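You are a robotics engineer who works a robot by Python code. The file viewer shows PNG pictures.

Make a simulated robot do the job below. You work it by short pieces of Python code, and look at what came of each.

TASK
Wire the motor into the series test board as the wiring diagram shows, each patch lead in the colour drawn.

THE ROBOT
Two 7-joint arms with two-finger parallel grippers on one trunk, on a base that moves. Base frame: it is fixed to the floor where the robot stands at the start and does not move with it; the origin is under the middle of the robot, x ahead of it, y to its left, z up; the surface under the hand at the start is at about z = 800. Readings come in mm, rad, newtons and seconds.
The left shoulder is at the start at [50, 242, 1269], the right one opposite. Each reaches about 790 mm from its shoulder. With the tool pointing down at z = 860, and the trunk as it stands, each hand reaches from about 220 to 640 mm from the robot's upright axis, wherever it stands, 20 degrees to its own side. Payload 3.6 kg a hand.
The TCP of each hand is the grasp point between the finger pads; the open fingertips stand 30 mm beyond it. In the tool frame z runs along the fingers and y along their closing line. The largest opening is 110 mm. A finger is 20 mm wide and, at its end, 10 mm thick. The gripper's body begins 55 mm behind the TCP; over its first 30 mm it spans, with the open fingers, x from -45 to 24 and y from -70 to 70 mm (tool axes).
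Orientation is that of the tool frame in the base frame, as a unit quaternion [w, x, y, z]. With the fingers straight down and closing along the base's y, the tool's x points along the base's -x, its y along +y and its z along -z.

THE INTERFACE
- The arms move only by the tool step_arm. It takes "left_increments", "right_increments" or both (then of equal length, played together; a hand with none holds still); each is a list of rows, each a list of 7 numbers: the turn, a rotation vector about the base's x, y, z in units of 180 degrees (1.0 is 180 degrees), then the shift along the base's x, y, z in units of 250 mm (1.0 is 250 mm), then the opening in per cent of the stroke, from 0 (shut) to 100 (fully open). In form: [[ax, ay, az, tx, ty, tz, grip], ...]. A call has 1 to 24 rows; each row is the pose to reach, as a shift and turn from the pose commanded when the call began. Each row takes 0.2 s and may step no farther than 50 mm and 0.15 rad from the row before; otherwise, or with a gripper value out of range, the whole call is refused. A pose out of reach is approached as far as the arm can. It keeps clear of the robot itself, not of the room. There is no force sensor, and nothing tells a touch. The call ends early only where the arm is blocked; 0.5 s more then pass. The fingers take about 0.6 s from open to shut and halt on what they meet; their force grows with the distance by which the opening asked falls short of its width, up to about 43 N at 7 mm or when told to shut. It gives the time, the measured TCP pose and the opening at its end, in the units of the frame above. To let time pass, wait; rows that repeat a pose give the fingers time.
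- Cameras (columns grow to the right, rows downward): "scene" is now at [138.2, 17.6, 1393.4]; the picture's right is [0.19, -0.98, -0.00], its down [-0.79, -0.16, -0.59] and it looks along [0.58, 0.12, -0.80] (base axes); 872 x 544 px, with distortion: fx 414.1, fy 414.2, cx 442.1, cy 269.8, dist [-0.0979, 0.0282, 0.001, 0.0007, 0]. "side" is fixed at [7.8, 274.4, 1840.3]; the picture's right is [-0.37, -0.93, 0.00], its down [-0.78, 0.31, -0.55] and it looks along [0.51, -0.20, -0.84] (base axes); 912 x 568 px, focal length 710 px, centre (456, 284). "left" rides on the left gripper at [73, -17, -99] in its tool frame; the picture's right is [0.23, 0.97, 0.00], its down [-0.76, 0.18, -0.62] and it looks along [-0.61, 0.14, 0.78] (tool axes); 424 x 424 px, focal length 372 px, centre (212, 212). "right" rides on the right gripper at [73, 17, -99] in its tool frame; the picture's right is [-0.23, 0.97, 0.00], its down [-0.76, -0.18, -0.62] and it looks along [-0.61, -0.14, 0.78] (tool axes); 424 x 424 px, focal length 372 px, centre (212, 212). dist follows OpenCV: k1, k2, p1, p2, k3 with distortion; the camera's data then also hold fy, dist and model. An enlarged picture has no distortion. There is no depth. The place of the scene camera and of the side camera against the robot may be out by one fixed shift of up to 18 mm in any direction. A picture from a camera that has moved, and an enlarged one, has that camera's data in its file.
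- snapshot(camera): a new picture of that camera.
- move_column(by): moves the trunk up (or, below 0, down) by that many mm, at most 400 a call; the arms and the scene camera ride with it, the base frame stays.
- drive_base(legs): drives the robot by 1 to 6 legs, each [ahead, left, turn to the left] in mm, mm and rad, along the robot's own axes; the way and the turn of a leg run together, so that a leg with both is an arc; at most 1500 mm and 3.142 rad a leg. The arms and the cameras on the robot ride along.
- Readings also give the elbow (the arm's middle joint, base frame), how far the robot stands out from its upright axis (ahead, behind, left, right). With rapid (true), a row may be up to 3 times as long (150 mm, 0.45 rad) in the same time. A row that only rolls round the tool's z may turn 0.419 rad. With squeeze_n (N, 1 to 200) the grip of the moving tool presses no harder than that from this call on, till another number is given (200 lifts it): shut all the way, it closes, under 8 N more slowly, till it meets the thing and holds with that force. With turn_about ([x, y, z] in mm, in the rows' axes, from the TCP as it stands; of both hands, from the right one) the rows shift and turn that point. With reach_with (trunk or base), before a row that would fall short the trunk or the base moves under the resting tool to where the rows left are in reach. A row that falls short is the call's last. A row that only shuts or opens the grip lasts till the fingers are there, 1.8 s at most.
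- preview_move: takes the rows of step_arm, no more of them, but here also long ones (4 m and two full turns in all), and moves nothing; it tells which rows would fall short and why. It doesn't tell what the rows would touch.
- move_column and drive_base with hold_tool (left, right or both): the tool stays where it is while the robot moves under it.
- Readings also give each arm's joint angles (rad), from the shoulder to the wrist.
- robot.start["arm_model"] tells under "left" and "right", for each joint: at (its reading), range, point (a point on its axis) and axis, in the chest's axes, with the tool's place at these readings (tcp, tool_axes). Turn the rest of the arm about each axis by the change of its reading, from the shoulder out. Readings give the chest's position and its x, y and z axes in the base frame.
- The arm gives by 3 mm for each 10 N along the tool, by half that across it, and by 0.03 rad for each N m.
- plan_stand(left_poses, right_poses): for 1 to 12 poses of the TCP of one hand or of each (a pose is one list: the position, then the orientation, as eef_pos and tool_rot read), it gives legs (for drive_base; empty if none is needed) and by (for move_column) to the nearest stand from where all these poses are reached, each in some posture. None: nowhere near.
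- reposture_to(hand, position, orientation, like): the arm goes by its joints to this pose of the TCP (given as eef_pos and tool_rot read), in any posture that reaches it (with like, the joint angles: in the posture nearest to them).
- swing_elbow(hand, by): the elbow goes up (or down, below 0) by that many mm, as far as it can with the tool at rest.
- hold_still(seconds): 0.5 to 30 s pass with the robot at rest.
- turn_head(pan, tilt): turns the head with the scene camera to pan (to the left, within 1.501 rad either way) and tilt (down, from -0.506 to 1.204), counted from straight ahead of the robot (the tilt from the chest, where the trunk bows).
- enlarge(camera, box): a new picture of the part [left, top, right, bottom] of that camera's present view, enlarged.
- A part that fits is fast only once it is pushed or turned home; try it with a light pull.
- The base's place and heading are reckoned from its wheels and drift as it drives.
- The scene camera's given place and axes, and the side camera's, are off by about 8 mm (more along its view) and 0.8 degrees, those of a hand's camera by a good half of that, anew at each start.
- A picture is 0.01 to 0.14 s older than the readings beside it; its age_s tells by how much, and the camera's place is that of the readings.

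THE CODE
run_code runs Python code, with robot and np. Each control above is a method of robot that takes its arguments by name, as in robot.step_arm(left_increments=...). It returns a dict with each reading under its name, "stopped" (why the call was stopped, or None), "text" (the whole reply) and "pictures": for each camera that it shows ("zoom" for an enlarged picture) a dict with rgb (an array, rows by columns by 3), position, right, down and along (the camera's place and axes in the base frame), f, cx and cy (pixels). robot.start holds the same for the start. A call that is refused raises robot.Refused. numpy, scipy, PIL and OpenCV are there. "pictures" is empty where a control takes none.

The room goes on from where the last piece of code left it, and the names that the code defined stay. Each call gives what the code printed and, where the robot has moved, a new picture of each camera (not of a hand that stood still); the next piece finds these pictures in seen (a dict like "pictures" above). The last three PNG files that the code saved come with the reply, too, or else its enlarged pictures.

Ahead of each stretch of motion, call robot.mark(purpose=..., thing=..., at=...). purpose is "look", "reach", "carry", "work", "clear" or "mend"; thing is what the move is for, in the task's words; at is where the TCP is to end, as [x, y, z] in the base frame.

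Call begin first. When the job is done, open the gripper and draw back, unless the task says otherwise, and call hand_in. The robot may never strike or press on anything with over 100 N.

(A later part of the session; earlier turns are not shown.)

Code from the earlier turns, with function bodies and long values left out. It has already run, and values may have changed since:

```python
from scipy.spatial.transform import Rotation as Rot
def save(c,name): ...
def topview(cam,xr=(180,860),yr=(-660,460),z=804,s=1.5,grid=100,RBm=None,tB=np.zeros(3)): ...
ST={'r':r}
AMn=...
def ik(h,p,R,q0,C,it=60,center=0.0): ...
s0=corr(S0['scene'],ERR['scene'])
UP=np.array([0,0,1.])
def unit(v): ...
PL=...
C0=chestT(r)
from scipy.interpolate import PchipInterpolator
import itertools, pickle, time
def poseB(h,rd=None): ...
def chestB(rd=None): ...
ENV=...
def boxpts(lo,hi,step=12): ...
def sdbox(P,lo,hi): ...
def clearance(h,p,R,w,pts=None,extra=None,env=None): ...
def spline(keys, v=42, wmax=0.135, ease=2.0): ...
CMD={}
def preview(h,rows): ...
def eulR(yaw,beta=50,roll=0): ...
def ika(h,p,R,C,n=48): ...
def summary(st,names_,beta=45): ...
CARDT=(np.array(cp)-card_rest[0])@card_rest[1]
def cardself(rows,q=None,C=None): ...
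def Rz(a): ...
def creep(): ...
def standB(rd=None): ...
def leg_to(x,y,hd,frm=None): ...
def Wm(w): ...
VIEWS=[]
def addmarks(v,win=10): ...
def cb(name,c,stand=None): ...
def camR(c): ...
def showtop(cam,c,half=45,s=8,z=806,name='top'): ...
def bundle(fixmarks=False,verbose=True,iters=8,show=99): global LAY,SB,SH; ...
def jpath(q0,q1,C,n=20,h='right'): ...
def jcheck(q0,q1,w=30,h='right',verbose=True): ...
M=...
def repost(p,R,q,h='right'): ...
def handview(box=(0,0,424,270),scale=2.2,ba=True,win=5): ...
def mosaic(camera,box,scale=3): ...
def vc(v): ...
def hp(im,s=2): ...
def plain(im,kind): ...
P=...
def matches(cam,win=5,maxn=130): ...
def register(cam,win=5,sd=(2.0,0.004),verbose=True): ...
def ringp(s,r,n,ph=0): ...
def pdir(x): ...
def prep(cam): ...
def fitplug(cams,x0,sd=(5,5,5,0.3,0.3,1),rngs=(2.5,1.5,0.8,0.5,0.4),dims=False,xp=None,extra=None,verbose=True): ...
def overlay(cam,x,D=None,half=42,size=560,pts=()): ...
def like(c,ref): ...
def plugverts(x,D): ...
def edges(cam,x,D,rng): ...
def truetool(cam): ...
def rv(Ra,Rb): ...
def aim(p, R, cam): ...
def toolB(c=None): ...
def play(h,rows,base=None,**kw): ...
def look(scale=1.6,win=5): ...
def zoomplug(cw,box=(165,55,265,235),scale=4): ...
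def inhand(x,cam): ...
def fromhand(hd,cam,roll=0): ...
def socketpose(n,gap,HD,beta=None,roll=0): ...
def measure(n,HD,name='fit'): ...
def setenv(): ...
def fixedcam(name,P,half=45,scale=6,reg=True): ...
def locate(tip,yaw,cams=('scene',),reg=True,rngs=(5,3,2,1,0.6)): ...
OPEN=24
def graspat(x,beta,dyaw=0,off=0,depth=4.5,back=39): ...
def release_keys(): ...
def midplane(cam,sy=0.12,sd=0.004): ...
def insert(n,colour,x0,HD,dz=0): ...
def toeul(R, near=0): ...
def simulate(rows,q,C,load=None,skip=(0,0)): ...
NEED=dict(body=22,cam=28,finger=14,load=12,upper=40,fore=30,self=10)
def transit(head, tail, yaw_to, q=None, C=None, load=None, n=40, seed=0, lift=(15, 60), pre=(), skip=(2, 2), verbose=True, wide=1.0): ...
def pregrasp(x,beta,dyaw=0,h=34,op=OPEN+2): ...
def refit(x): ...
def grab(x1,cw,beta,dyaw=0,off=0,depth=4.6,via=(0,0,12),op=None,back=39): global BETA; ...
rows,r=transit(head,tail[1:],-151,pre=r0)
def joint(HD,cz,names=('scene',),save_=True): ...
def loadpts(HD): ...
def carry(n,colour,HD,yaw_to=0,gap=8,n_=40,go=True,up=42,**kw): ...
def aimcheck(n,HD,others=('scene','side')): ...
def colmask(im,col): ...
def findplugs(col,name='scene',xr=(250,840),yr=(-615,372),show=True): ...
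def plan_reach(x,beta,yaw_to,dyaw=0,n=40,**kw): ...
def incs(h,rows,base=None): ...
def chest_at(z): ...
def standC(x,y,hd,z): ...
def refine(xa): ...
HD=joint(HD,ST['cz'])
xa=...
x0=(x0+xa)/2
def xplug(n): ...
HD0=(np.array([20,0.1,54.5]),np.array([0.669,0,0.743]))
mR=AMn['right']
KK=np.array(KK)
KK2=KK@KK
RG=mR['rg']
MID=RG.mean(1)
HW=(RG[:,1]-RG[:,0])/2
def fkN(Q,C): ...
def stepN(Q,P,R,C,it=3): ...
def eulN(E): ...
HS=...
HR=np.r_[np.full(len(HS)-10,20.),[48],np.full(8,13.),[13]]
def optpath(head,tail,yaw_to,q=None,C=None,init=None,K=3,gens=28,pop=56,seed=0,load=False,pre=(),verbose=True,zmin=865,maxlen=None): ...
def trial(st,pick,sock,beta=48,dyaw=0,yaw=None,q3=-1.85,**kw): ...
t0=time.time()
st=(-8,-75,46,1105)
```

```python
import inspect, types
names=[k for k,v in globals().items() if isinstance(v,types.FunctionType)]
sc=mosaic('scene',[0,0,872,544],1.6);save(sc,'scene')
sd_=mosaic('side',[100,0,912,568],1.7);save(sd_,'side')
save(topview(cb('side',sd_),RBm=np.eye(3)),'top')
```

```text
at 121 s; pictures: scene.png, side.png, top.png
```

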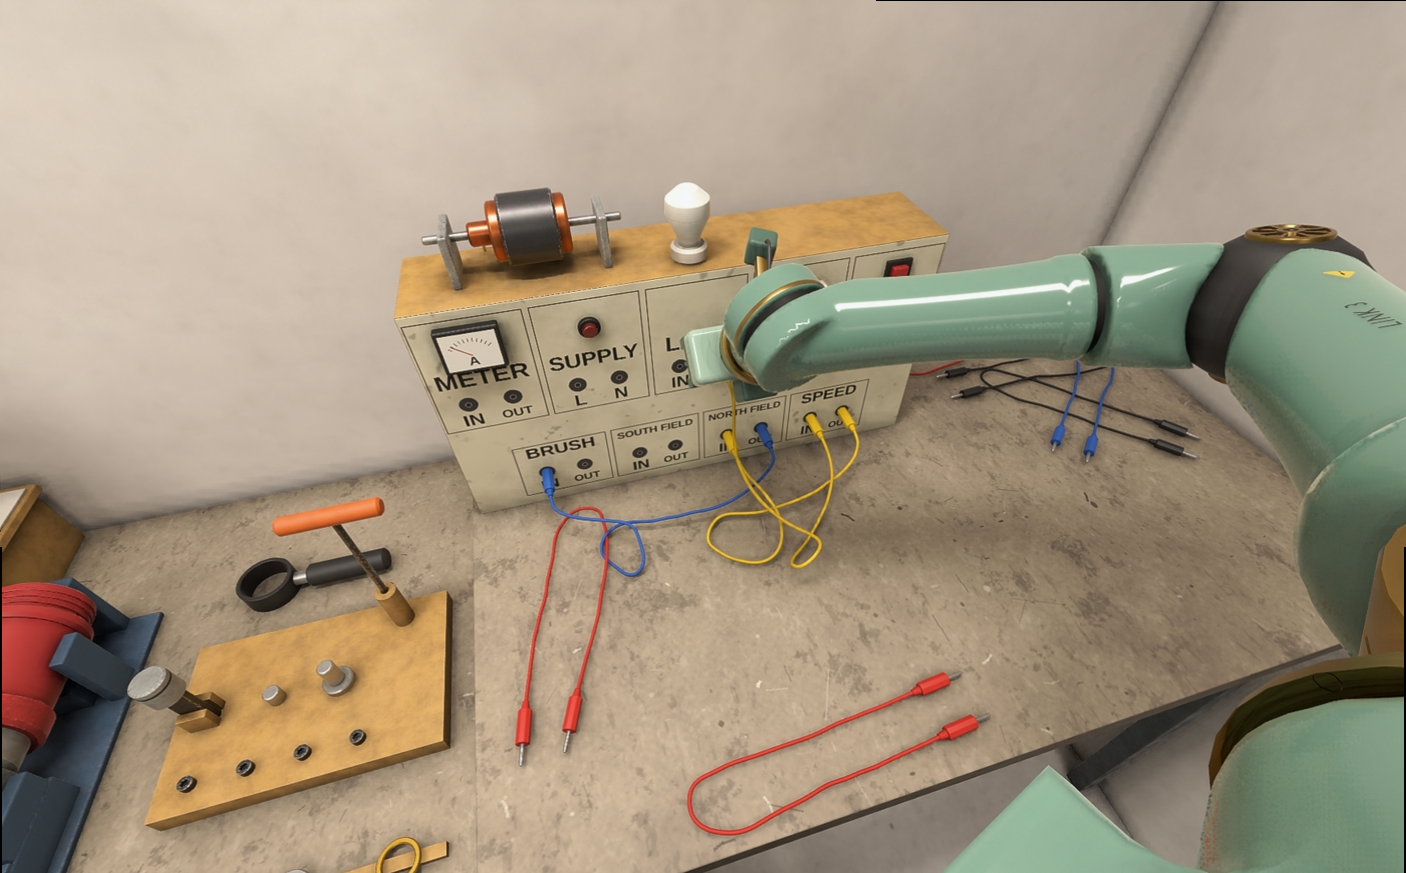

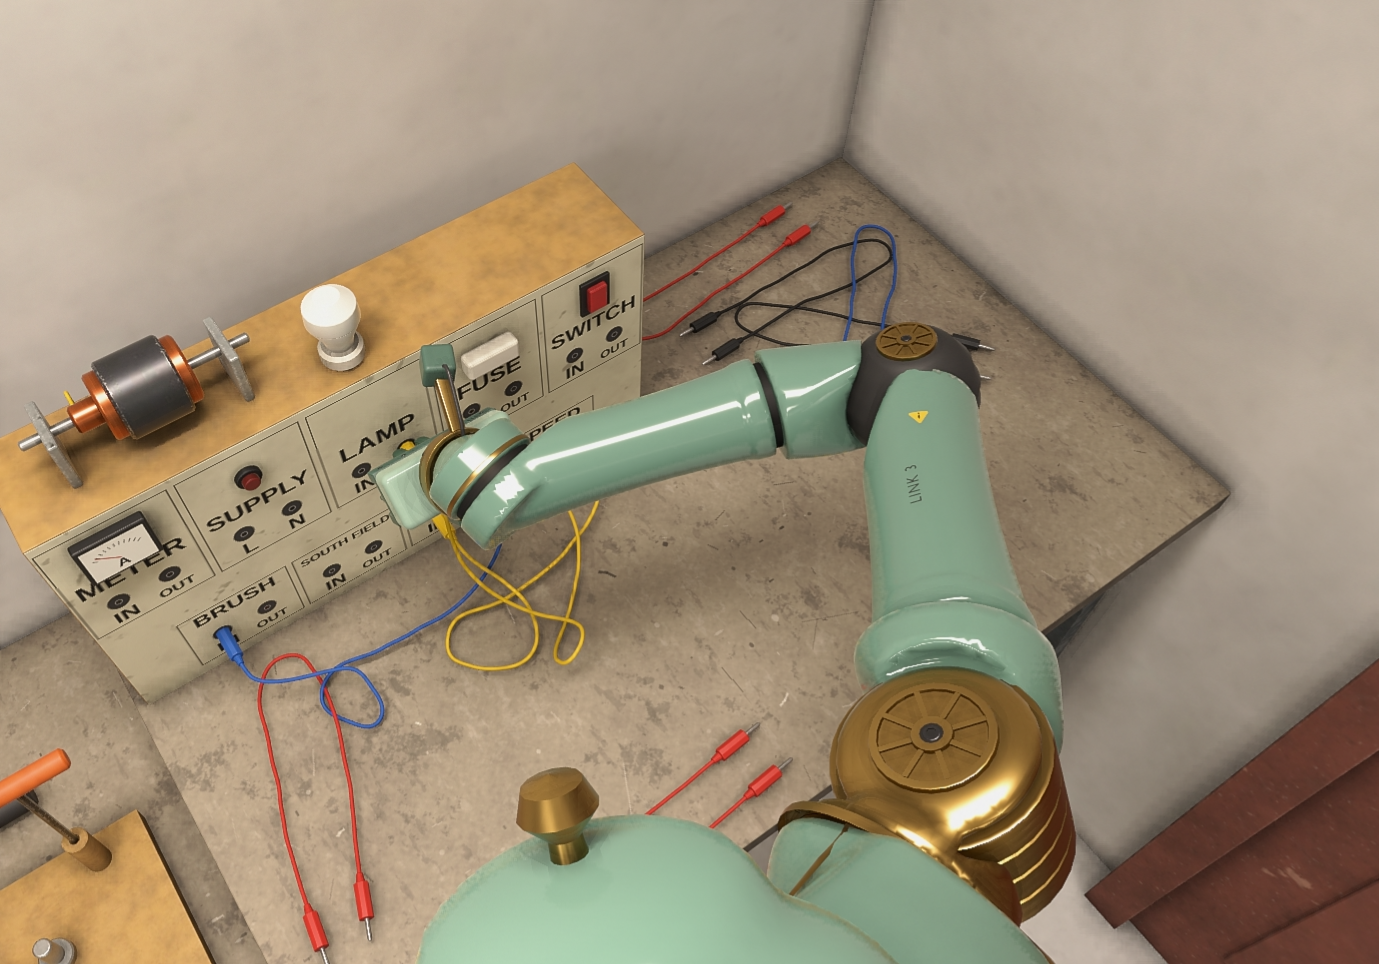

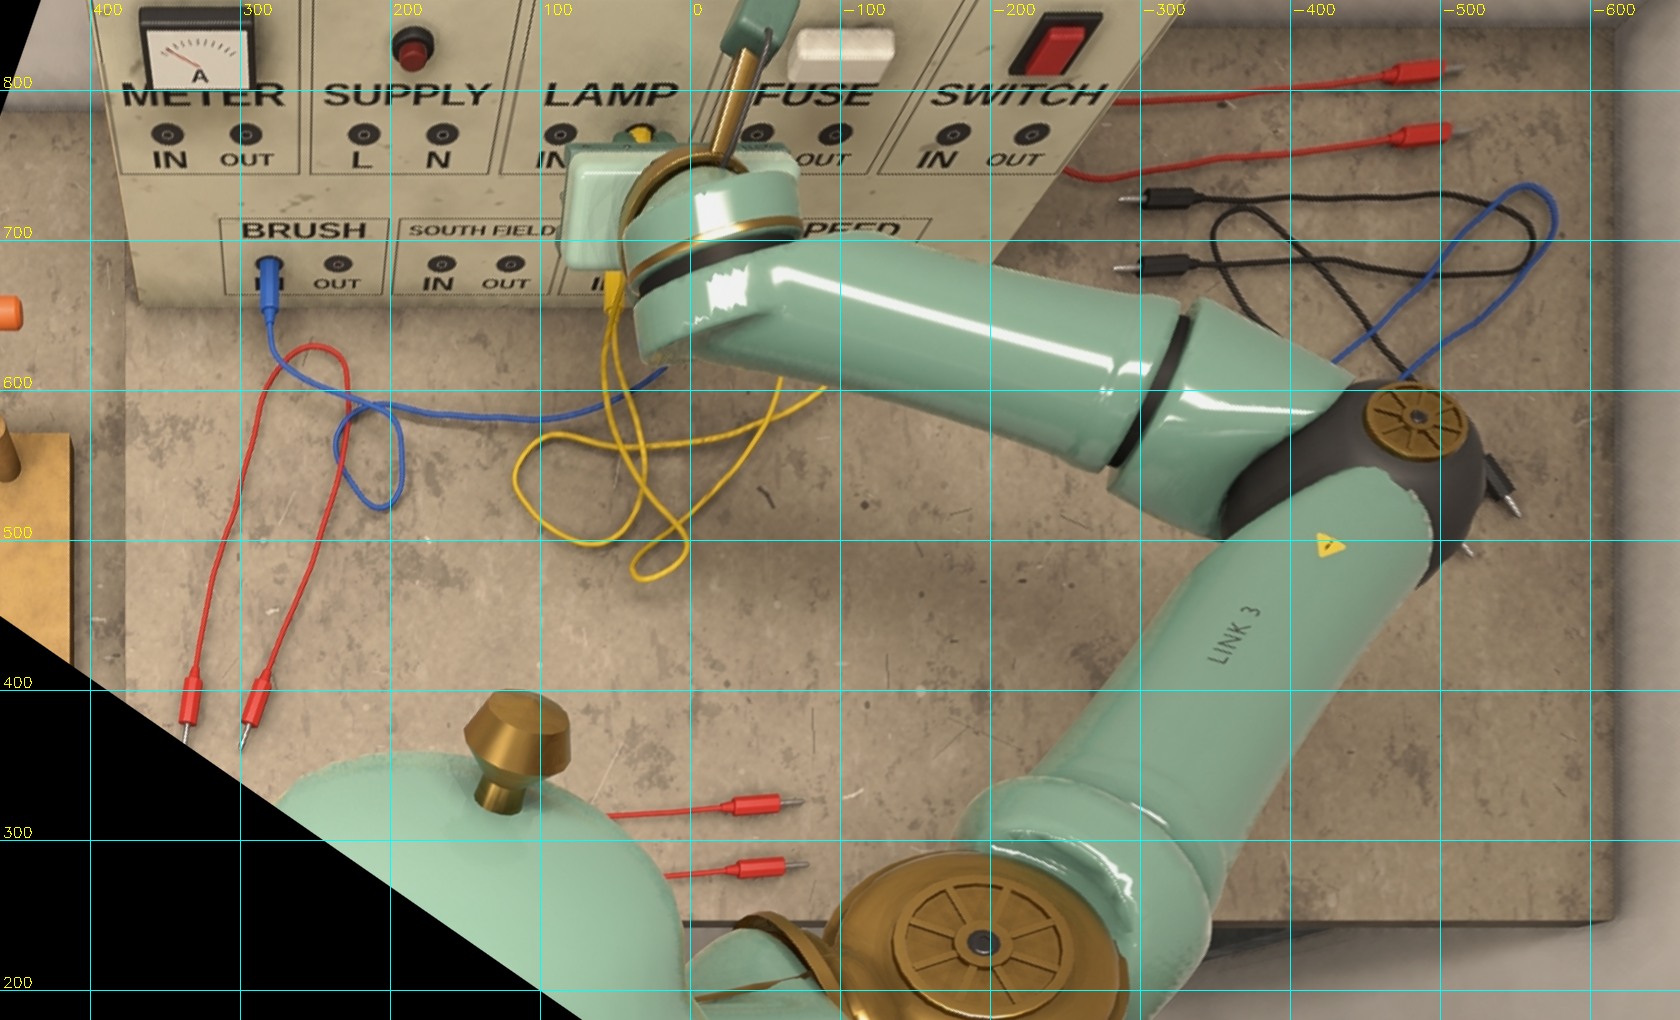

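```python
lc=mosaic('left',[0,0,424,424],2.2);save(lc,'left')
print(ST['r']['text'])
print(poseB('left'))
c=cb('left',lc);print(c['position'],c['along'],c['right'],c['down'])
z=robot.enlarge(camera='side',box=[100,200,200,270])['pictures']['zoom'];save(z,'z')
```

```text
t: 121.2
left_eef_pos: [-236.0, 851.5, 1165.7]
left_tool_rot: [0.223, -0.186, 0.957, -0.022]
left_width: 2.5
left_joint angles: [1.175, 2.393, -1.276, 1.712, 2.775, -1.517, -0.44]
left_elbow: [-400.9, 568.4, 1356.6]
right_eef_pos: [590.1, 206.7, 993.3]
right_tool_rot: [-0.045, 0.914, 0.104, 0.39]
right_width: 10.5
right_joint angles: [1.21, 1.084, -1.421, 1.962, 0.873, -1.41, -1.319]
right_elbow: [389.2, -99.9, 1176.2]
right joints allow a turn about the tool's z of: [5.76, -1.745]
trunk travel left (down, up): [-363.0, 401.0]
robot x, y, heading: [-53.0, 222.4, 0.537]
stands out: [574.0, 312.0, 727.0, 572.0]
chest position: [-20.1, 243.9, 1252.2]
chest axes: [[0.8552, 0.5093, -0.0962], [-0.5117, 0.8592, -0.0003], [0.0826, 0.0495, 0.9954]]
head pan, tilt: [-0.6, 0.778]
(array([ -40.977,  882.126, 1164.893]), array([[-0.892, -0.132,  0.433],
       [-0.173,  0.983, -0.056],
       [-0.418, -0.125, -0.9  ]]))
[-145.25   858.54  1229.245] [ 0.866  0.193 -0.461] [-0.32   0.923 -0.215] [0.384 0.334 0.861]
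at 121 s; pictures: left.png, z.png
```

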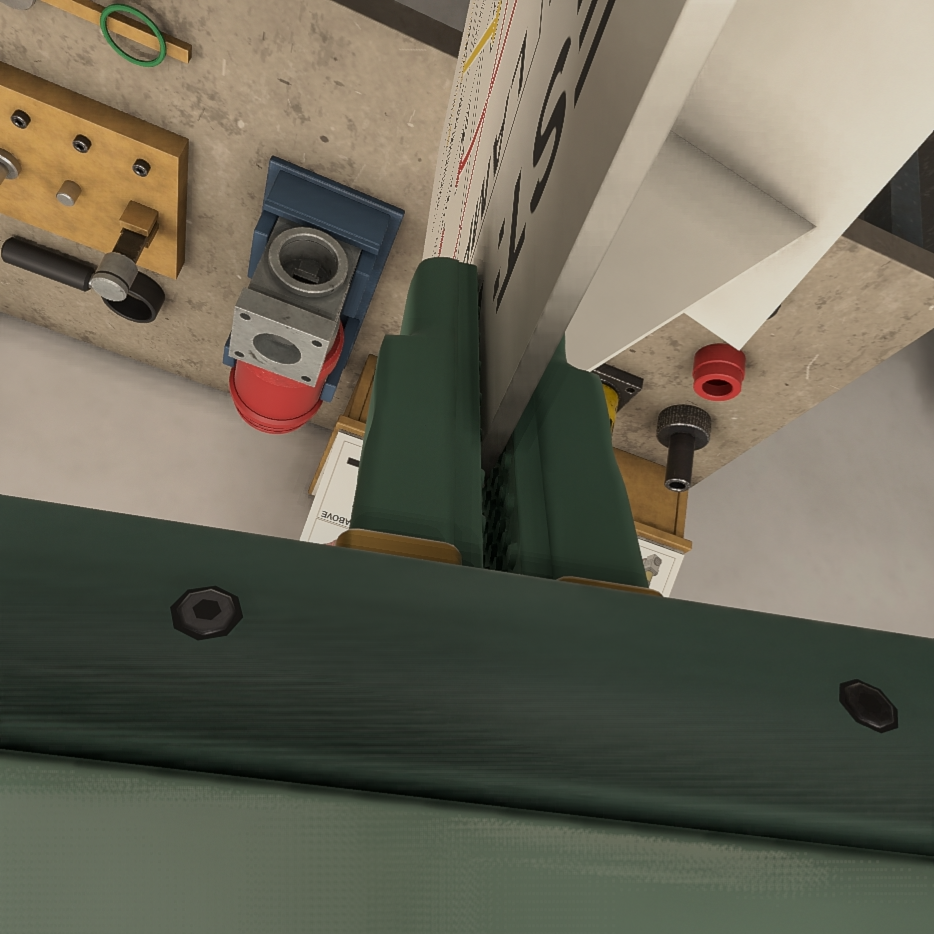

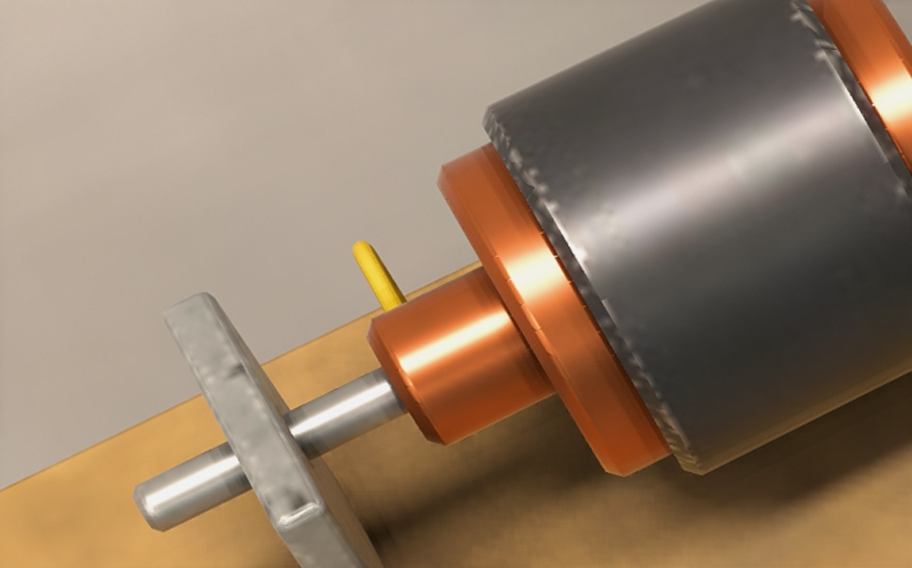

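```python
r0,head=release_keys()
pc,Rc,_=CMD['right']
Rt=eulR(10,48,0)
rows=r0+spline(head+[(np.array([500,10,1080.]),eulR(3,46,0),OPEN),(np.array([354,-128,1130.]),eulR(0,48,0),OPEN)])
r=simulate(rows,np.array(ST['r']['right_joint angles']),chestB(),None,(3,0));print(len(rows),{k:(v.round(2) if hasattr(v,'round') else v) for k,v in r.items() if k!='Q'})
print(preview('right',rows))
# sweep check of drive and lowering
M=(-8,-75,46,1105)
s0=standB();print(s0,leg_to(*M[:3]))
C0=chestB();print(C0[:3,3],standC(*s0,1252)[:3,3])
pL,RL=poseB('left');P=CARDT@RL.T+pL
Tm=standC(*M[:3],1252)@np.linalg.inv(standC(*s0,1252));P2=P@Tm[:3,:3].T+Tm[:3,3]
print(P.min(0).round(),P.max(0).round(),P2.min(0).round(),P2.max(0).round())
print((Tm@np.r_[354,-128,1130,1]).round(), (Tm@np.r_[r['elbow'],1]).round())
for v in VIEWS: print(v['name'],v['stand'],np.round(v['c']['position']),np.round(v['c']['along'],2))
```

```text
Traceback (most recent call last):
  File "code82", line 5, in <module>
    r=simulate(rows,np.array(ST['r']['right_joint angles']),chestB(),None,(3,0));print(len(rows),{k:(v.round(2) if hasattr(v,'round') else v) for k,v in r.items() if k!='Q'})
                                                                                                                                                         ^^^^^^^
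AttributeError: 'NoneType' object has no attribute 'items'
at 121 s; pictures: none, as the robot has not moved
```

```python
q=np.array(ST['r']['right_joint angles']);C=chestB()
print(toeul(Rc))
for p,R,g in rows:
    q,e,pts=ik('right',p,R,q,C,it=12);print(p.round(),np.round(toeul(R)),q.round(2),round(e,1),pts[3].round())
print(AMn['right']['rg'].T)
```

```text
[-0.036 45.812  0.   ]
[624.  71. 994.] [-0. 46.  0.] [ 1.21  1.08 -1.42  1.96  0.88 -1.42 -1.32] 0.0 [ 359. -183. 1178.]
[621.  71. 999.] [-0. 46.  0.] [ 1.22  1.09 -1.42  1.98  0.9  -1.44 -1.31] 0.0 [ 358. -185. 1181.]
[ 610.   71. 1015.] [-0. 46.  0.] [ 1.24  1.12 -1.4   2.04  0.95 -1.5  -1.29] 0.0 [ 355. -190. 1187.]
[ 588.   67. 1035.] [ 0. 46.  0.] [ 1.26  1.17 -1.39  2.15  1.01 -1.57 -1.25] 0.0 [ 346. -201. 1196.]
[ 557.   50. 1054.] [ 1. 46.  0.] [ 1.27  1.28 -1.38  2.3   1.05 -1.59 -1.24] 0.0 [ 323. -224. 1211.]
[ 523.   27. 1070.] [ 3. 46.  0.] [ 1.28  1.43 -1.36  2.44  1.07 -1.56 -1.26] 0.1 [ 289. -251. 1228.]
[ 492.    4. 1084.] [ 3. 46. -0.] [ 1.29  1.59 -1.36  2.49  1.08 -1.51 -1.29] 45.3 [ 249. -271. 1247.]
[ 463.  -19. 1096.] [ 3. 46. -0.] [ 1.3   1.77 -1.36  2.49  1.08 -1.41 -1.36] 120.5 [ 196. -287. 1268.]
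[ 434.  -44. 1107.] [ 3. 47. -0.] [ 1.33  2.02 -1.38  2.49  1.07 -1.25 -1.48] 189.6 [ 124. -293. 1291.]
[ 406.  -71. 1116.] [ 2. 47. -0.] [ 1.37  2.3  -1.41  2.49  1.1  -1.04 -1.7 ] 240.4 [  39. -276. 1310.]
[ 379.  -99. 1124.] [ 1. 47. -0.] [ 1.48  2.55 -1.47  2.49  1.24 -0.91 -2.02] 249.8 [ -35. -245. 1297.]
[ 360. -121. 1129.] [ 0. 48. -0.] [ 1.8   2.55 -1.57  2.49  1.48 -1.15 -2.23] 179.3 [ -37. -246. 1218.]
[ 354. -128. 1130.] [ 0. 48. -0.] [ 1.87  2.55 -1.57  2.49  1.54 -1.21 -2.27] 156.9 [ -34. -245. 1200.]
[[-1.152 -0.401 -2.566  0.035 -2.862 -2.862 -3.002]
 [ 2.967  2.566  2.566  2.513  2.862  2.862  3.002]]
at 121 s; pictures: none, as the robot has not moved
```

```python
M=(-8,-75,46,1105)
s0=standB();print(s0,leg_to(*M[:3]))
C0=chestB();print(C0[:3,3],standC(*s0,1252)[:3,3])
pL,RL=poseB('left');P=CARDT@RL.T+pL
Tm=standC(*M[:3],1252)@np.linalg.inv(standC(*s0,1252));P2=P@Tm[:3,:3].T+Tm[:3,3]
print('card now',P.min(0).round(),P.max(0).round(),'at M',P2.min(0).round(),P2.max(0).round())
pM=(Tm@np.r_[pL,1])[:3];RM=Tm[:3,:3]@RL
for mode in (1,0.5,0):
    q=np.array(ST['r']['left_joint angles']);
    for z in np.linspace(1252,1105,6):
        C=standC(*M[:3],z);p=pM+[0,0,(z-1252)*mode]
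        q,e,pts=ik('left',p,RM,q,C,it=30)
        print(mode,round(z),q.round(2),round(e,1),pts[3].round(),cardself([(p,RM,0)],q,C))
for v in VIEWS: print(v['name'],v['stand'],np.round(v['c']['position']),np.round(v['c']['along'],2))
```

```text
(np.float64(-1.1442558806430667), np.float64(228.16223802708237), np.float64(18.034080130456196)) [-168.20563405348554, -255.946781845005, 0.48809738007244247]
[  35.686  241.882 1251.393] [  33.087  239.307 1252.   ]
card now [-262.  818.  877.] [ 177. 1050. 1178.] at M [-598.  334.  877.] [-154.  723. 1178.]
1 1252 [ 1.16  2.39 -1.28  1.71  2.77 -1.5  -0.45] 0.1 [-436.  166. 1358.] [214. 104. 388.]
1 1223 [ 1.2   2.41 -1.29  1.71  2.78 -1.52 -0.45] 0.0 [-432.  166. 1327.] [215. 104. 388.]
1 1193 [ 1.24  2.42 -1.3   1.72  2.78 -1.54 -0.46] 0.0 [-427.  166. 1295.] [215. 104. 388.]
1 1164 [ 1.28  2.44 -1.31  1.72  2.78 -1.55 -0.46] 0.0 [-423.  166. 1263.] [214. 104. 388.]
1 1134 [ 1.32  2.45 -1.32  1.72  2.78 -1.57 -0.46] 0.0 [-418.  166. 1231.] [214. 104. 388.]
1 1105 [ 1.36  2.47 -1.32  1.72  2.78 -1.6  -0.46] 0.0 [-414.  166. 1199.] [214. 104. 387.]
0.5 1252 [ 1.16  2.39 -1.28  1.71  2.77 -1.5  -0.45] 0.1 [-436.  166. 1358.] [214. 104. 388.]
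0.5 1223 [ 1.23  2.4  -1.25  1.7   2.79 -1.59 -0.39] 0.0 [-433.  165. 1323.] [203. 103. 388.]
0.5 1193 [ 1.29  2.41 -1.21  1.68  2.8  -1.69 -0.33] 0.0 [-430.  166. 1287.] [192. 100. 387.]
0.5 1164 [ 1.35  2.41 -1.17  1.66  2.82 -1.79 -0.26] 0.0 [-427.  168. 1250.] [180.  96. 386.]
0.5 1134 [ 1.45  2.39 -1.12  1.64  2.84 -1.93 -0.15] 0.1 [-425.  174. 1206.] [163.  89. 386.]
0.5 1105 [ 1.59  2.35 -1.05  1.61  2.84 -2.15  0.03] 15.5 [-424.  188. 1151.] [139.  76. 385.]
0 1252 [ 1.16  2.39 -1.28  1.71  2.77 -1.5  -0.45] 0.1 [-436.  166. 1358.] [214. 104. 388.]
0 1223 [ 1.25  2.39 -1.2   1.68  2.8  -1.67 -0.33] 0.0 [-434.  166. 1319.] [192. 101. 387.]
0 1193 [ 1.34  2.38 -1.11  1.64  2.84 -1.86 -0.19] 0.0 [-432.  171. 1277.] [168.  92. 386.]
0 1164 [ 1.51  2.31 -0.99  1.59  2.84 -2.16  0.08] 24.4 [-432.  191. 1218.] [132.  72. 385.]
0 1134 [ 1.4   2.34 -0.9   1.52  2.84 -2.2   0.06] 75.4 [-421.  192. 1216.] [135.  73. 384.]
0 1105 [ 1.24  2.42 -0.85  1.43  2.84 -2.1  -0.05] 123.2 [-401.  186. 1229.] [153.  87. 382.]
scene 0 [ 138.   18. 1393.] [ 0.58  0.12 -0.8 ]
side 0 [   8.  274. 1840.] [ 0.51 -0.2  -0.84]
left 0 [ 426.  222. 1401.] [ 0.61  0.14 -0.78]
right 0 [ 336. -132. 1396.] [ 0.61 -0.14 -0.78]
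scene 0 [  83.  101. 1417.] [ 0.24  0.73 -0.64]
scene 0 [ 114.   11. 1627.] [ 0.69  0.07 -0.72]
side 0 [   8.  274. 1840.] [ 0.51 -0.2  -0.84]
scene 1 [  40.  293. 1627.] [ 0.56  0.41 -0.72]
right 1 [ 304.  284. 1617.] [ 0.59  0.19 -0.78]
scene 1 [  97.  247. 1390.] [ 0.71 -0.05 -0.7 ]
right 1 [ 305.  283. 1377.] [ 0.59  0.19 -0.78]
right 1 [ 408.  106. 1038.] [-0.14  0.47 -0.87]
right 1 [ 505.  232. 1000.] [ 0.21 -0.07 -0.97]
at 121 s; pictures: none, as the robot has not moved
```

```python
F=findplugs('blue',show=False)
x=locate(np.array(PL['BR2'][:2]),PL['BR2'][2]);print(x)
pg,tail=pregrasp(x,52)
CM=standC(*M)
for dz,dd in((60,30),(80,60),(90,100)):
  for yw in (136,120,100):
    p=tail[0][0]+[0,0,dz-32]+dd*unit(np.array([-0.5,0.85,0]));R=eulR(yw,52,0)
    Q,E,Mg=ika('right',p,R,CM,48);k=(Mg.min(1)>0.15) if Mg.ndim>1 else Mg>0.15
    print(p.round(),yw,k.sum(),Q[k][::max(1,k.sum()//4)].round(1).tolist())
```

```text
blue [ 553. -352.] 130 1695
blue [ 524. -382.] 131 1734
reg board 35 table 101 med 0.03 in 134 shift [-0.   0.1  0.3] rot [ 0.1  0.1 -0.1]
plug tip [ 549.64 -349.32  806.  ] yaw/pitch/roll [130.7  -1.1   2.9] n 110/122 med 0.047 sd [0.17 0.22 0.2 ]
[ 549.638 -349.316  806.005    2.281   -0.02     0.051]
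[ 580. -376.  922.] 136 42 [[2.2, 1.0, 2.0, 1.0, -1.3, -2.6, 0.9], [2.7, 1.1, 2.0, 1.0, -0.5, 2.4, 2.3], [0.1, 1.9, -1.2, 1.0, -2.3, -2.3, 1.1], [-0.5, 2.0, -1.1, 1.0, -0.5, 2.4, 2.3], [1.2, 1.9, -1.6, 1.0, -1.6, 2.5, 2.8]]
[ 580. -376.  922.] 120 32 [[2.3, 1.0, 1.9, 1.1, -1.2, -2.6, 1.0], [2.7, 1.1, 1.9, 1.1, -0.3, 2.3, 2.4], [-0.0, 2.0, -1.3, 1.1, -2.1, -2.2, 1.0], [-0.7, 2.1, -1.3, 1.1, -0.2, 2.5, 2.1]]
[ 580. -376.  922.] 100 41 [[2.3, 1.0, 1.8, 1.3, -0.9, -2.6, 1.1], [2.7, 1.0, 1.7, 1.3, 0.1, 2.2, 2.5], [0.5, 2.1, -1.6, 1.3, -2.3, -1.8, 1.2], [-0.4, 2.1, -1.4, 1.3, 0.1, 2.2, 2.5], [2.1, 2.2, -1.8, 1.3, -1.6, 2.2, -2.5]]
[ 564. -350.  942.] 136 38 [[2.2, 0.8, 1.9, 1.2, -1.3, -2.6, 0.7], [2.5, 0.9, 1.9, 1.2, -0.3, 2.3, 2.1], [-0.3, 2.1, -1.2, 1.2, -2.1, -2.2, 0.8], [-0.9, 2.3, -1.3, 1.2, -0.3, 2.5, 1.8], [0.3, 2.0, -1.2, 1.2, -0.9, 2.2, 2.8]]
[ 564. -350.  942.] 120 32 [[2.2, 0.9, 1.8, 1.3, -1.1, -2.7, 0.9], [2.6, 0.9, 1.8, 1.3, -0.2, 2.3, 2.3], [-0.1, 2.1, -1.3, 1.3, -2.0, -2.1, 0.9], [-0.8, 2.2, -1.3, 1.3, -0.2, 2.5, 2.0]]
[ 564. -350.  942.] 100 44 [[2.3, 0.9, 1.7, 1.5, -1.0, -2.6, 1.0], [2.7, 0.9, 1.7, 1.5, 0.1, 2.2, 2.5], [0.6, 2.2, -1.6, 1.5, -2.4, -1.7, 1.2], [-0.3, 2.2, -1.5, 1.5, 0.1, 2.1, 2.7]]
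[ 544. -316.  952.] 136 33 [[2.1, 0.7, 1.8, 1.5, -1.2, -2.7, 0.6], [2.2, 0.7, 1.8, 1.5, -0.2, 2.5, 1.7], [-0.5, 2.3, -1.2, 1.5, -1.9, -2.2, 0.6], [0.5, 2.1, -1.3, 1.5, -2.7, -2.0, 1.3], [0.1, 2.2, -1.2, 1.5, -0.6, 2.0, 2.8]]
[ 544. -316.  952.] 120 42 [[2.3, 0.7, 1.8, 1.5, -1.2, -2.6, 0.8], [2.6, 0.8, 1.8, 1.5, -0.1, 2.2, 2.3], [0.1, 2.2, -1.3, 1.5, -2.3, -1.9, 0.9], [-0.5, 2.3, -1.3, 1.5, -0.1, 2.2, 2.3], [1.8, 2.1, -1.7, 1.5, -1.5, 2.2, -2.6]]
[ 544. -316.  952.] 100 44 [[2.3, 0.8, 1.7, 1.7, -1.1, -2.5, 0.9], [-0.8, 2.4, -1.4, 1.7, -1.1, -2.5, 0.9], [0.7, 2.3, -1.5, 1.7, -2.6, -1.5, 1.2], [-0.1, 2.3, -1.5, 1.7, 0.1, 1.9, 2.8]]
at 121 s; pictures: loc.png
```

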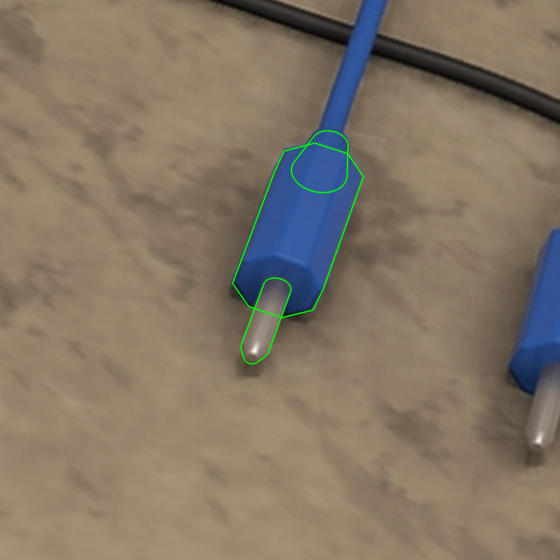

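```python
import time
xBR2=x.copy();PL['BR2']=(549.6,-349.3,130.7)
Ti=np.linalg.inv(Tm);dyaw_=M[2]-s0[2]
pH=np.array([566,-355,945.]);RH=eulR(126,52,0)
pA=(Ti@np.r_[pH,1])[:3]+[0,0,147];RA=Ti[:3,:3]@RH;print(pA,toeul(RA))
r0,head=release_keys();t0=time.time()
rows,r=optpath(head,[(pA,RA,OPEN+2)],126-dyaw_,init=[(540,0,1050),(490,-130,1060),(420,-250,1080)],pre=r0,load=False)
print(time.time()-t0);print(preview('right',rows))
q=r['q']
for z in np.linspace(1252,1105,5):
    q,e,pts=ik('right',pH+[0,0,z-1105],RH,q,standC(*M[:3],z),it=30);print(q.round(2),round(e,1),pts[3].round())
qH=q
for k in tail+[(pg,tail[1][1],0)]:
    q,e,pts=ik('right',k[0],k[1],q,CM,it=30);print(q.round(2),round(e,1),pts[3].round(),clearance('right',k[0],k[1],28,pts))
qG=q;rowsA=rows
```

```text
[ 374.523 -288.316 1092.   ] [98.034 52.     0.   ]
cost 23 rows 21 [[563, 1, 1022, 18, 79, -3], [427, -47, 1004, 45, 77, -3], [381, -226, 1080, 81, 64, -3]]
   q [ 0.34  1.99 -1.22  1.2  -2.53 -2.1   1.34] mg 0.27 j4 dq 0.35 err 0.1 elbow [ 207. -268. 1350.] {}
13.135977029800415
every row is in reach
[ 0.33  1.99 -1.2   1.2  -2.54 -2.09  1.34] 0.0 [ 409. -418. 1351.]
[ 0.36  2.   -1.24  1.22 -2.53 -2.09  1.31] 0.0 [ 412. -412. 1318.]
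[ 0.4   2.02 -1.28  1.23 -2.52 -2.09  1.28] 0.0 [ 416. -406. 1284.]
[ 0.43  2.03 -1.32  1.24 -2.51 -2.09  1.26] 0.0 [ 420. -400. 1251.]
[ 0.46  2.05 -1.35  1.25 -2.5  -2.09  1.23] 0.0 [ 424. -394. 1217.]
[ 0.52  1.73 -1.36  0.74 -2.41 -2.49  1.39] 0.0 [ 456. -392. 1124.] {'body': (87.8, 'rightwall'), 'cam': (174.1, 'rightwall'), 'finger': (67.5, 'table'), 'upper': (161.8, 'rightwall'), 'fore': (45.5, 'rightwall')}
[ 0.53  1.69 -1.42  0.77 -2.48 -2.35  1.27] 0.0 [ 458. -391. 1111.] {'body': (60.3, 'table'), 'cam': (170.7, 'table'), 'finger': (35.5, 'table'), 'upper': (163.1, 'rightwall'), 'fore': (51.6, 'rightwall')}
[ 0.5   1.62 -1.45  0.74 -2.51 -2.27  1.18] 0.0 [ 463. -386. 1090.] {'body': (26.3, 'table'), 'cam': (136.7, 'table'), 'finger': (1.5, 'table'), 'upper': (167.6, 'rightwall'), 'fore': (56.1, 'rightwall')}
at 121 s; pictures: scene, side
```

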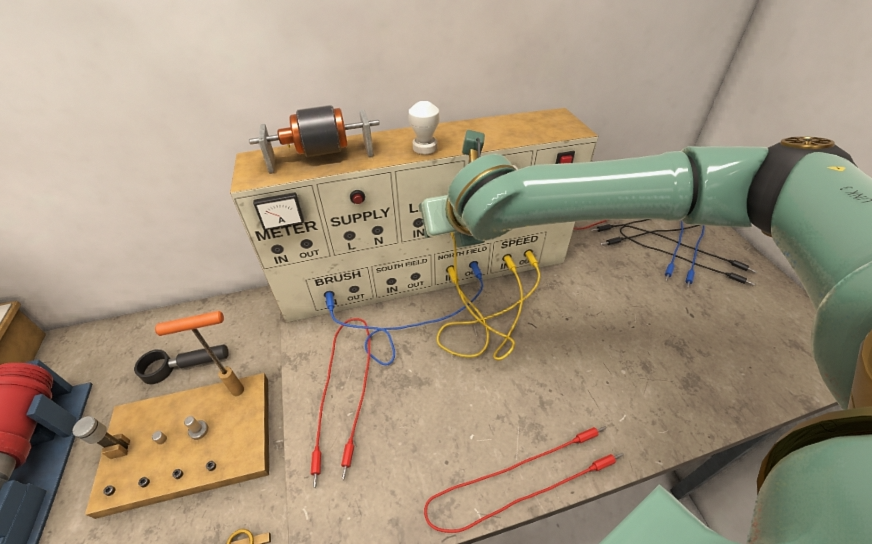

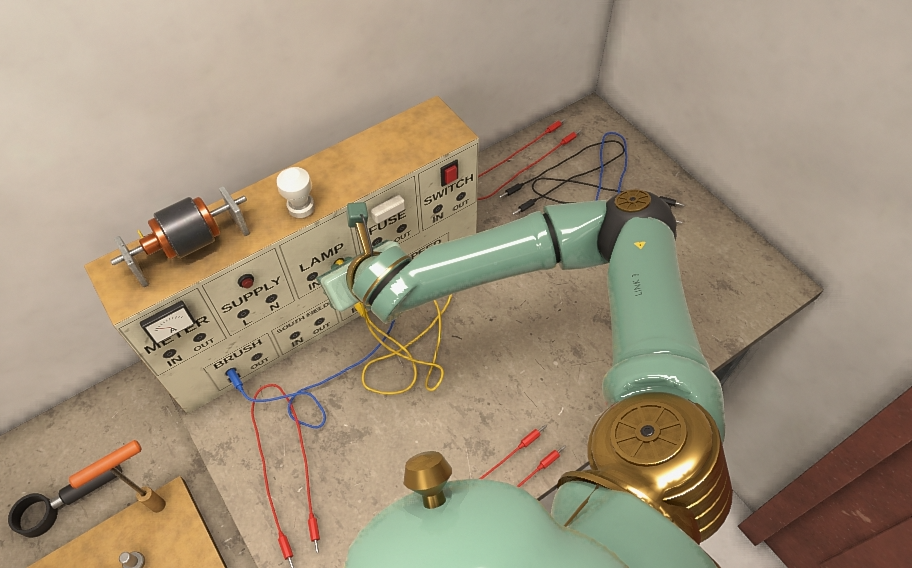

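```python
leg=leg_to(*M[:3]);qA=r['q']
def legpose(s0,leg,s):
    t=leg[2]*s;d=np.array(leg[:2])*s
    if abs(t)>1e-6: d=(np.array([[np.sin(t),np.cos(t)-1],[1-np.cos(t),np.sin(t)]])/t)@d
    d=Rz(s0[2])@np.r_[d,0];return s0[0]+d[0],s0[1]+d[1],s0[2]+np.degrees(t)
for s in np.linspace(0,1,6):
    st=legpose(s0,leg,s);C=standC(*st,1252);T=C@np.linalg.inv(standC(*s0,1252));p=(T@np.r_[pA,1])[:3];R=T[:3,:3]@RA
    q,e,pts=ik('right',p,R,qA,C);print(np.round(st),p.round(),clearance('right',p,R,28,pts))
BETA=52
ps,Rs=socketpose('brush_out',8,HD0,50)
rows2,r2=optpath([(pg,tail[1][1],0),(pg+UP*42,tail[1][1],0,0.8)],[(ps+[-34,0,10],Rs,0),(ps,Rs,0,0.6)],0,q=qG,C=CM,init=[(520,-250,920),(480,-80,930),(480,100,920)],load=True)
print(HD0)
```

```text
[ -1. 228.  18.] [ 375. -288. 1092.] {'body': (181.9, 'rightwall'), 'cam': (274.2, 'rightwall'), 'finger': (265.7, 'table'), 'upper': (283.6, 'rightwall'), 'fore': (124.4, 'rightwall')}
[-14. 168.  24.] [ 410. -309. 1092.] {'body': (162.7, 'rightwall'), 'cam': (254.8, 'rightwall'), 'finger': (246.9, 'board'), 'upper': (246.4, 'rightwall'), 'fore': (106.4, 'rightwall')}
[-22. 108.  29.] [ 447. -326. 1092.] {'body': (147.5, 'rightwall'), 'cam': (239.3, 'rightwall'), 'finger': (223.9, 'board'), 'upper': (212.7, 'rightwall'), 'fore': (93.4, 'rightwall')}
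[-23.  46.  35.] [ 486. -340. 1092.] {'body': (137.3, 'rightwall'), 'cam': (227.9, 'rightwall'), 'finger': (202.2, 'board'), 'upper': (182.8, 'rightwall'), 'fore': (85.4, 'rightwall')}
[-19. -15.  40.] [ 525. -349. 1092.] {'body': (131.1, 'rightwall'), 'cam': (220.9, 'rightwall'), 'finger': (181.7, 'board'), 'upper': (157.1, 'rightwall'), 'fore': (82.5, 'rightwall')}
[ -8. -75.  46.] [ 566. -355. 1092.] {'body': (130.0, 'rightwall'), 'cam': (209.4, 'backwall'), 'finger': (163.0, 'board'), 'upper': (135.7, 'rightwall'), 'fore': (84.8, 'rightwall')}
cost 31 rows 26 [[533, -166, 874, 99, 79, 6], [514, 51, 883, 71, 90, 10], [532, 217, 879, 40, 72, 2]]
   q [ 1.11  0.31 -0.91  1.51  0.89 -2.35 -0.86] mg 0.26 j4 dq 0.40 err 0.0 elbow [460. -45. 930.] {'body': (21.6, 'hang_lamp_out', 13), 'upper': (41.0, 'table', 22), 'fore': (28.6, 'table', 12)}
(array([20. ,  0.1, 54.5]), array([0.669, 0.   , 0.743]))
at 121 s; pictures: none, as the robot has not moved
```

```python
src=inspect.getsource(optpath)
src=src.replace("zmin=865,maxlen=None)","zmin=865,maxlen=None,ez=1010,ezend=None,bmax=85)")
src=src.replace("            Sc=S[:,6:]","            c+=0.012*np.clip(ez-pts[:,3,2],0,None)+0.02*np.clip(X[:,i,4]-bmax,0,None)\n            if ezend and i==NS_-1: c+=0.08*np.clip(ezend-pts[:,3,2],0,None)\n            Sc=S[:,6:]")
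OPTSRC=src;exec(src,globals())
rows2,r2=optpath([(pg,tail[1][1],0),(pg+UP*42,tail[1][1],0,0.8)],[(ps+[-34,0,10],Rs,0),(ps,Rs,0,0.6)],0,q=qG,C=CM,init=[(520,-250,920),(480,-80,930),(480,100,920)],load=True,ez=1030)
Q,E,Mg=ika('right',ps+[26,0,0],Rs,CM,48)
for q_,e_,m_ in zip(Q,E,Mg):
    if q_[5]<0 and q_[2]<0: print(q_.round(2),np.round(e_),np.round(m_,2))
```

```text
cost 42 rows 29 [[494, -252, 883, 104, 51, 10], [524, -56, 870, 69, 63, 16], [473, 157, 892, 66, 27, 7]]
   q [ 1.99  0.3  -2.25  1.51 -2.58  1.64  1.69] mg 0.12 j4 dq 0.41 err 0.1 elbow [ 493.   -7. 1150.] {'body': (19.1, 'hang_lamp_out', 14), 'cam': (17.8, 'hang_lamp_out', 13)}
[ 1.67  0.46 -1.75  1.44  1.32 -1.92 -0.62] [ 514.  -43. 1067.] 0.81
[ 1.58  0.47 -1.61  1.44  1.27 -2.   -0.65] [ 513.  -48. 1045.] 0.86
[ 1.48  0.46 -1.47  1.44  1.2  -2.07 -0.69] [ 509.  -51. 1022.] 0.79
[ 1.39  0.45 -1.33  1.44  1.13 -2.13 -0.74] [ 503.  -52. 1001.] 0.73
[ 1.31  0.42 -1.19  1.44  1.05 -2.18 -0.8 ] [494. -52. 979.] 0.68
[ 1.23  0.39 -1.05  1.44  0.96 -2.21 -0.86] [483. -51. 959.] 0.65
[ 1.15  0.34 -0.93  1.44  0.85 -2.23 -0.94] [469. -47. 941.] 0.64
[ 1.08  0.29 -0.8   1.44  0.74 -2.23 -1.04] [454. -42. 924.] 0.64
[ 1.03  0.23 -0.69  1.44  0.61 -2.21 -1.14] [438. -36. 910.] 0.63
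[ 0.98  0.16 -0.58  1.44  0.48 -2.18 -1.25] [420. -28. 897.] 0.56
[ 0.93  0.09 -0.47  1.44  0.34 -2.13 -1.36] [401. -20. 888.] 0.49
[ 0.9   0.01 -0.37  1.44  0.2  -2.07 -1.47] [382. -10. 881.] 0.41
[ 0.88 -0.07 -0.27  1.44  0.06 -2.   -1.59] [362.   1. 877.] 0.33
[ 0.86 -0.15 -0.17  1.44 -0.08 -1.92 -1.7 ] [342.  13. 876.] 0.25
[ 0.85 -0.23 -0.07  1.44 -0.21 -1.84 -1.81] [323.  25. 877.] 0.17
[ 2.11  0.19 -2.51  1.44  1.6  -1.35 -0.56] [ 471.   12. 1182.] 0.05
[ 2.05  0.26 -2.4   1.44  1.56 -1.45 -0.56] [ 484.    0. 1167.] 0.16
[ 1.99  0.31 -2.28  1.44  1.51 -1.55 -0.56] [ 495.  -10. 1150.] 0.28
[ 1.92  0.36 -2.16  1.44  1.47 -1.65 -0.57] [ 503.  -20. 1131.] 0.41
[ 1.84  0.4  -2.03  1.44  1.42 -1.75 -0.58] [ 510.  -29. 1111.] 0.54
[ 1.76  0.44 -1.89  1.44  1.38 -1.84 -0.6 ] [ 513.  -37. 1089.] 0.67
at 121 s; pictures: none, as the robot has not moved
```

```python
rows3,r3=trial(M,'BR2','brush_out',52,q3=-1.75,ez=1030)
print(r3['Q'][::3].round(2))
print(r2['Q'][::3].round(2))
```

```text
(-8, -75, 46, 1105) brush_out BR2 [ 1.7  0.5 -1.8  1.4  1.3 -1.9 -0.6]
cost 33 rows 29 [[503, 78, 868, 75, 86, 2], [543, -164, 877, 79, 80, 2], [568, -286, 931, 105, 64, 3]]
   q [ 1.1   1.69 -1.81  0.77 -2.61 -2.39  1.36] mg 0.25 j4 dq 0.35 err 0.1 elbow [ 449. -400. 1102.] {'body': (22.8, 'hang_lamp_out', 12), 'upper': (37.4, 'switch', 8), 'fore': (27.6, 'table', 13)}
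[[ 1.67  0.46 -1.75  1.44  1.32 -1.92 -0.62]
 [ 1.73  0.46 -1.75  1.59  1.44 -2.08 -0.49]
 [ 1.7   0.62 -1.87  1.99  1.04 -1.99 -0.53]
 [ 1.7   0.85 -2.1   2.23  0.36 -1.66 -0.66]
 [ 1.65  1.15 -2.28  2.25 -0.55 -1.14 -0.63]
 [ 1.6   1.56 -2.31  2.23 -1.4  -0.79 -0.24]
 [ 1.61  2.02 -2.24  2.09 -2.37 -0.77  0.66]
 [ 1.23  2.1  -1.86  1.77 -2.58 -1.32  1.26]
 [ 1.02  2.   -1.6   1.34 -2.61 -1.95  1.55]
 [ 1.06  1.73 -1.67  0.75 -2.55 -2.55  1.54]]
[[ 0.5   1.62 -1.45  0.74 -2.51 -2.27  1.18]
 [ 0.49  1.83 -1.43  1.03 -2.56 -2.12  1.17]
 [ 0.42  2.16 -1.45  1.85 -2.62 -1.34  1.06]
 [ 0.68  2.11 -1.49  2.12 -2.56 -0.82  1.13]
 [ 1.6   1.89 -2.04  2.32 -2.43 -0.03  0.76]
 [ 2.1   1.33 -2.24  2.36 -2.47  0.75  0.86]
 [ 2.18  0.81 -2.21  2.14 -2.24  0.96  1.  ]
 [ 2.14  0.59 -2.21  2.07 -2.54  1.26  1.5 ]
 [ 2.11  0.37 -2.24  1.88 -2.59  1.56  1.74]
 [ 2.02  0.28 -2.25  1.58 -2.58  1.7   1.72]]
at 121 s; pictures: none, as the robot has not moved
```

```python
def dump(rows,r,C,step=2):
    for i in range(0,len(rows),step):
        p,R,g=rows[i];q,e,pts=ik('right',p,R,r['Q'][i+1],C,it=2);print(i,p.round(),np.round(toeul(R)),'el',pts[3].round(),'wr',pts[5].round(),q.round(1))
dump(rows3,r3,CM)
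print(HS,HR,NEED)
```

```text
0 [616. 236. 878.] [ 0. 48. -0.] el [ 515.  -43. 1071.] wr [ 475.  236. 1005.] [ 1.7  0.5 -1.7  1.5  1.3 -2.  -0.6]
2 [584. 234. 901.] [ 2. 49.  0.] el [ 516.  -43. 1084.] wr [ 441.  230. 1026.] [ 1.7  0.5 -1.8  1.6  1.4 -2.1 -0.5]
4 [555. 218. 894.] [15. 56.  0.] el [ 527.  -73. 1078.] wr [ 403.  177. 1001.] [ 1.7  0.6 -1.8  1.9  1.2 -2.1 -0.5]
6 [537. 198. 888.] [29. 63.  1.] el [ 538. -114. 1071.] wr [389. 113. 973.] [ 1.7  0.7 -1.9  2.1  0.8 -1.9 -0.6]
8 [523. 174. 881.] [44. 71.  1.] el [ 544. -164. 1071.] wr [395.  48. 943.] [ 1.7  0.8 -2.1  2.2  0.4 -1.7 -0.7]
10 [512. 143. 874.] [59. 79.  2.] el [ 539. -226. 1068.] wr [416. -16. 912.] [ 1.7  1.  -2.2  2.3 -0.2 -1.3 -0.7]
12 [504.  96. 869.] [73. 85.  2.] el [ 517. -299. 1066.] wr [448. -84. 885.] [ 1.6  1.3 -2.3  2.2 -0.9 -1.  -0.5]
14 [509.  24. 869.] [76. 85.  2.] el [ 471. -376. 1078.] wr [ 463. -160.  885.] [ 1.6  1.6 -2.3  2.2 -1.4 -0.8 -0.2]
16 [524. -68. 872.] [77. 83.  2.] el [ 394. -442. 1094.] wr [ 483. -252.  894.] [ 1.6  1.9 -2.3  2.2 -2.1 -0.7  0.3]
18 [ 542. -160.  877.] [79. 80.  2.] el [ 342. -468. 1113.] wr [ 506. -344.  910.] [ 1.6  2.1 -2.2  2.  -2.5 -0.9  0.9]
20 [ 556. -229.  907.] [90. 73.  3.] el [ 353. -457. 1163.] wr [ 559. -411.  964.] [ 1.2  2.1 -1.9  1.8 -2.6 -1.3  1.3]
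22 [ 566. -280.  931.] [104.  65.   3.] el [ 377. -441. 1179.] wr [ 613. -446. 1011.] [ 1.   2.1 -1.6  1.5 -2.6 -1.7  1.5]
24 [ 581. -345.  924.] [118.  58.   2.] el [ 409. -427. 1155.] wr [ 661. -485. 1025.] [ 1.   1.9 -1.6  1.2 -2.6 -2.2  1.6]
26 [ 595. -402.  895.] [131.  52.   0.] el [ 445. -404. 1112.] wr [ 692. -515. 1012.] [ 1.1  1.7 -1.7  0.7 -2.5 -2.6  1.5]
28 [ 590. -396.  862.] [131.  52.  -0.] el [ 449. -400. 1102.] wr [ 687. -509.  979.] [ 1.1  1.7 -1.8  0.8 -2.6 -2.4  1.4]
[[ -24.     -61.    -100.   ]
 [ -24.     -61.     -55.   ]
 [ -24.     -20.333 -100.   ]
 [ -24.     -20.333  -55.   ]
 [ -24.      20.333 -100.   ]
 [ -24.      20.333  -55.   ]
 [ -24.      61.    -100.   ]
 [ -24.      61.     -55.   ]
 [  24.     -61.    -100.   ]
 [  24.     -61.     -55.   ]
 [  24.     -20.333 -100.   ]
 [  24.     -20.333  -55.   ]
 [  24.      20.333 -100.   ]
 [  24.      20.333  -55.   ]
 [  24.      61.    -100.   ]
 [  24.      61.     -55.   ]
 [ -45.     -28.    -100.   ]
 [ -45.     -28.     -55.   ]
 [ -45.      28.    -100.   ]
 [ -45.      28.     -55.   ]
 [ -45.     -28.    -100.   ]
 [ -45.     -28.     -55.   ]
 [ -45.      28.    -100.   ]
 [ -45.      28.     -55.   ]
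 [  46.       0.    -125.   ]
 [  23.008   39.833 -125.   ]
 [ -22.984   39.846 -125.   ]
 [ -46.       0.027 -125.   ]
 [ -23.031  -39.819 -125.   ]
 [  22.961  -39.86  -125.   ]
 [  80.      17.    -108.   ]
 [ -10.     -24.     -20.   ]
 [ -10.     -24.      30.   ]
 [ -10.      24.     -20.   ]
 [ -10.      24.      30.   ]
 [  10.     -24.     -20.   ]
 [  10.     -24.      30.   ]
 [  10.      24.     -20.   ]
 [  10.      24.      30.   ]
 [  20.       0.      55.   ]] [20. 20. 20. 20. 20. 20. 20. 20. 20. 20. 20. 20. 20. 20. 20. 20. 20. 20. 20. 20. 20. 20. 20. 20. 20. 20. 20. 20. 20. 20. 48. 13. 13. 13. 13. 13. 13.
 13. 13. 13.] {'body': 22, 'cam': 28, 'finger': 14, 'load': 12, 'upper': 40, 'fore': 30, 'self': 10}
at 121 s; pictures: none, as the robot has not moved
```

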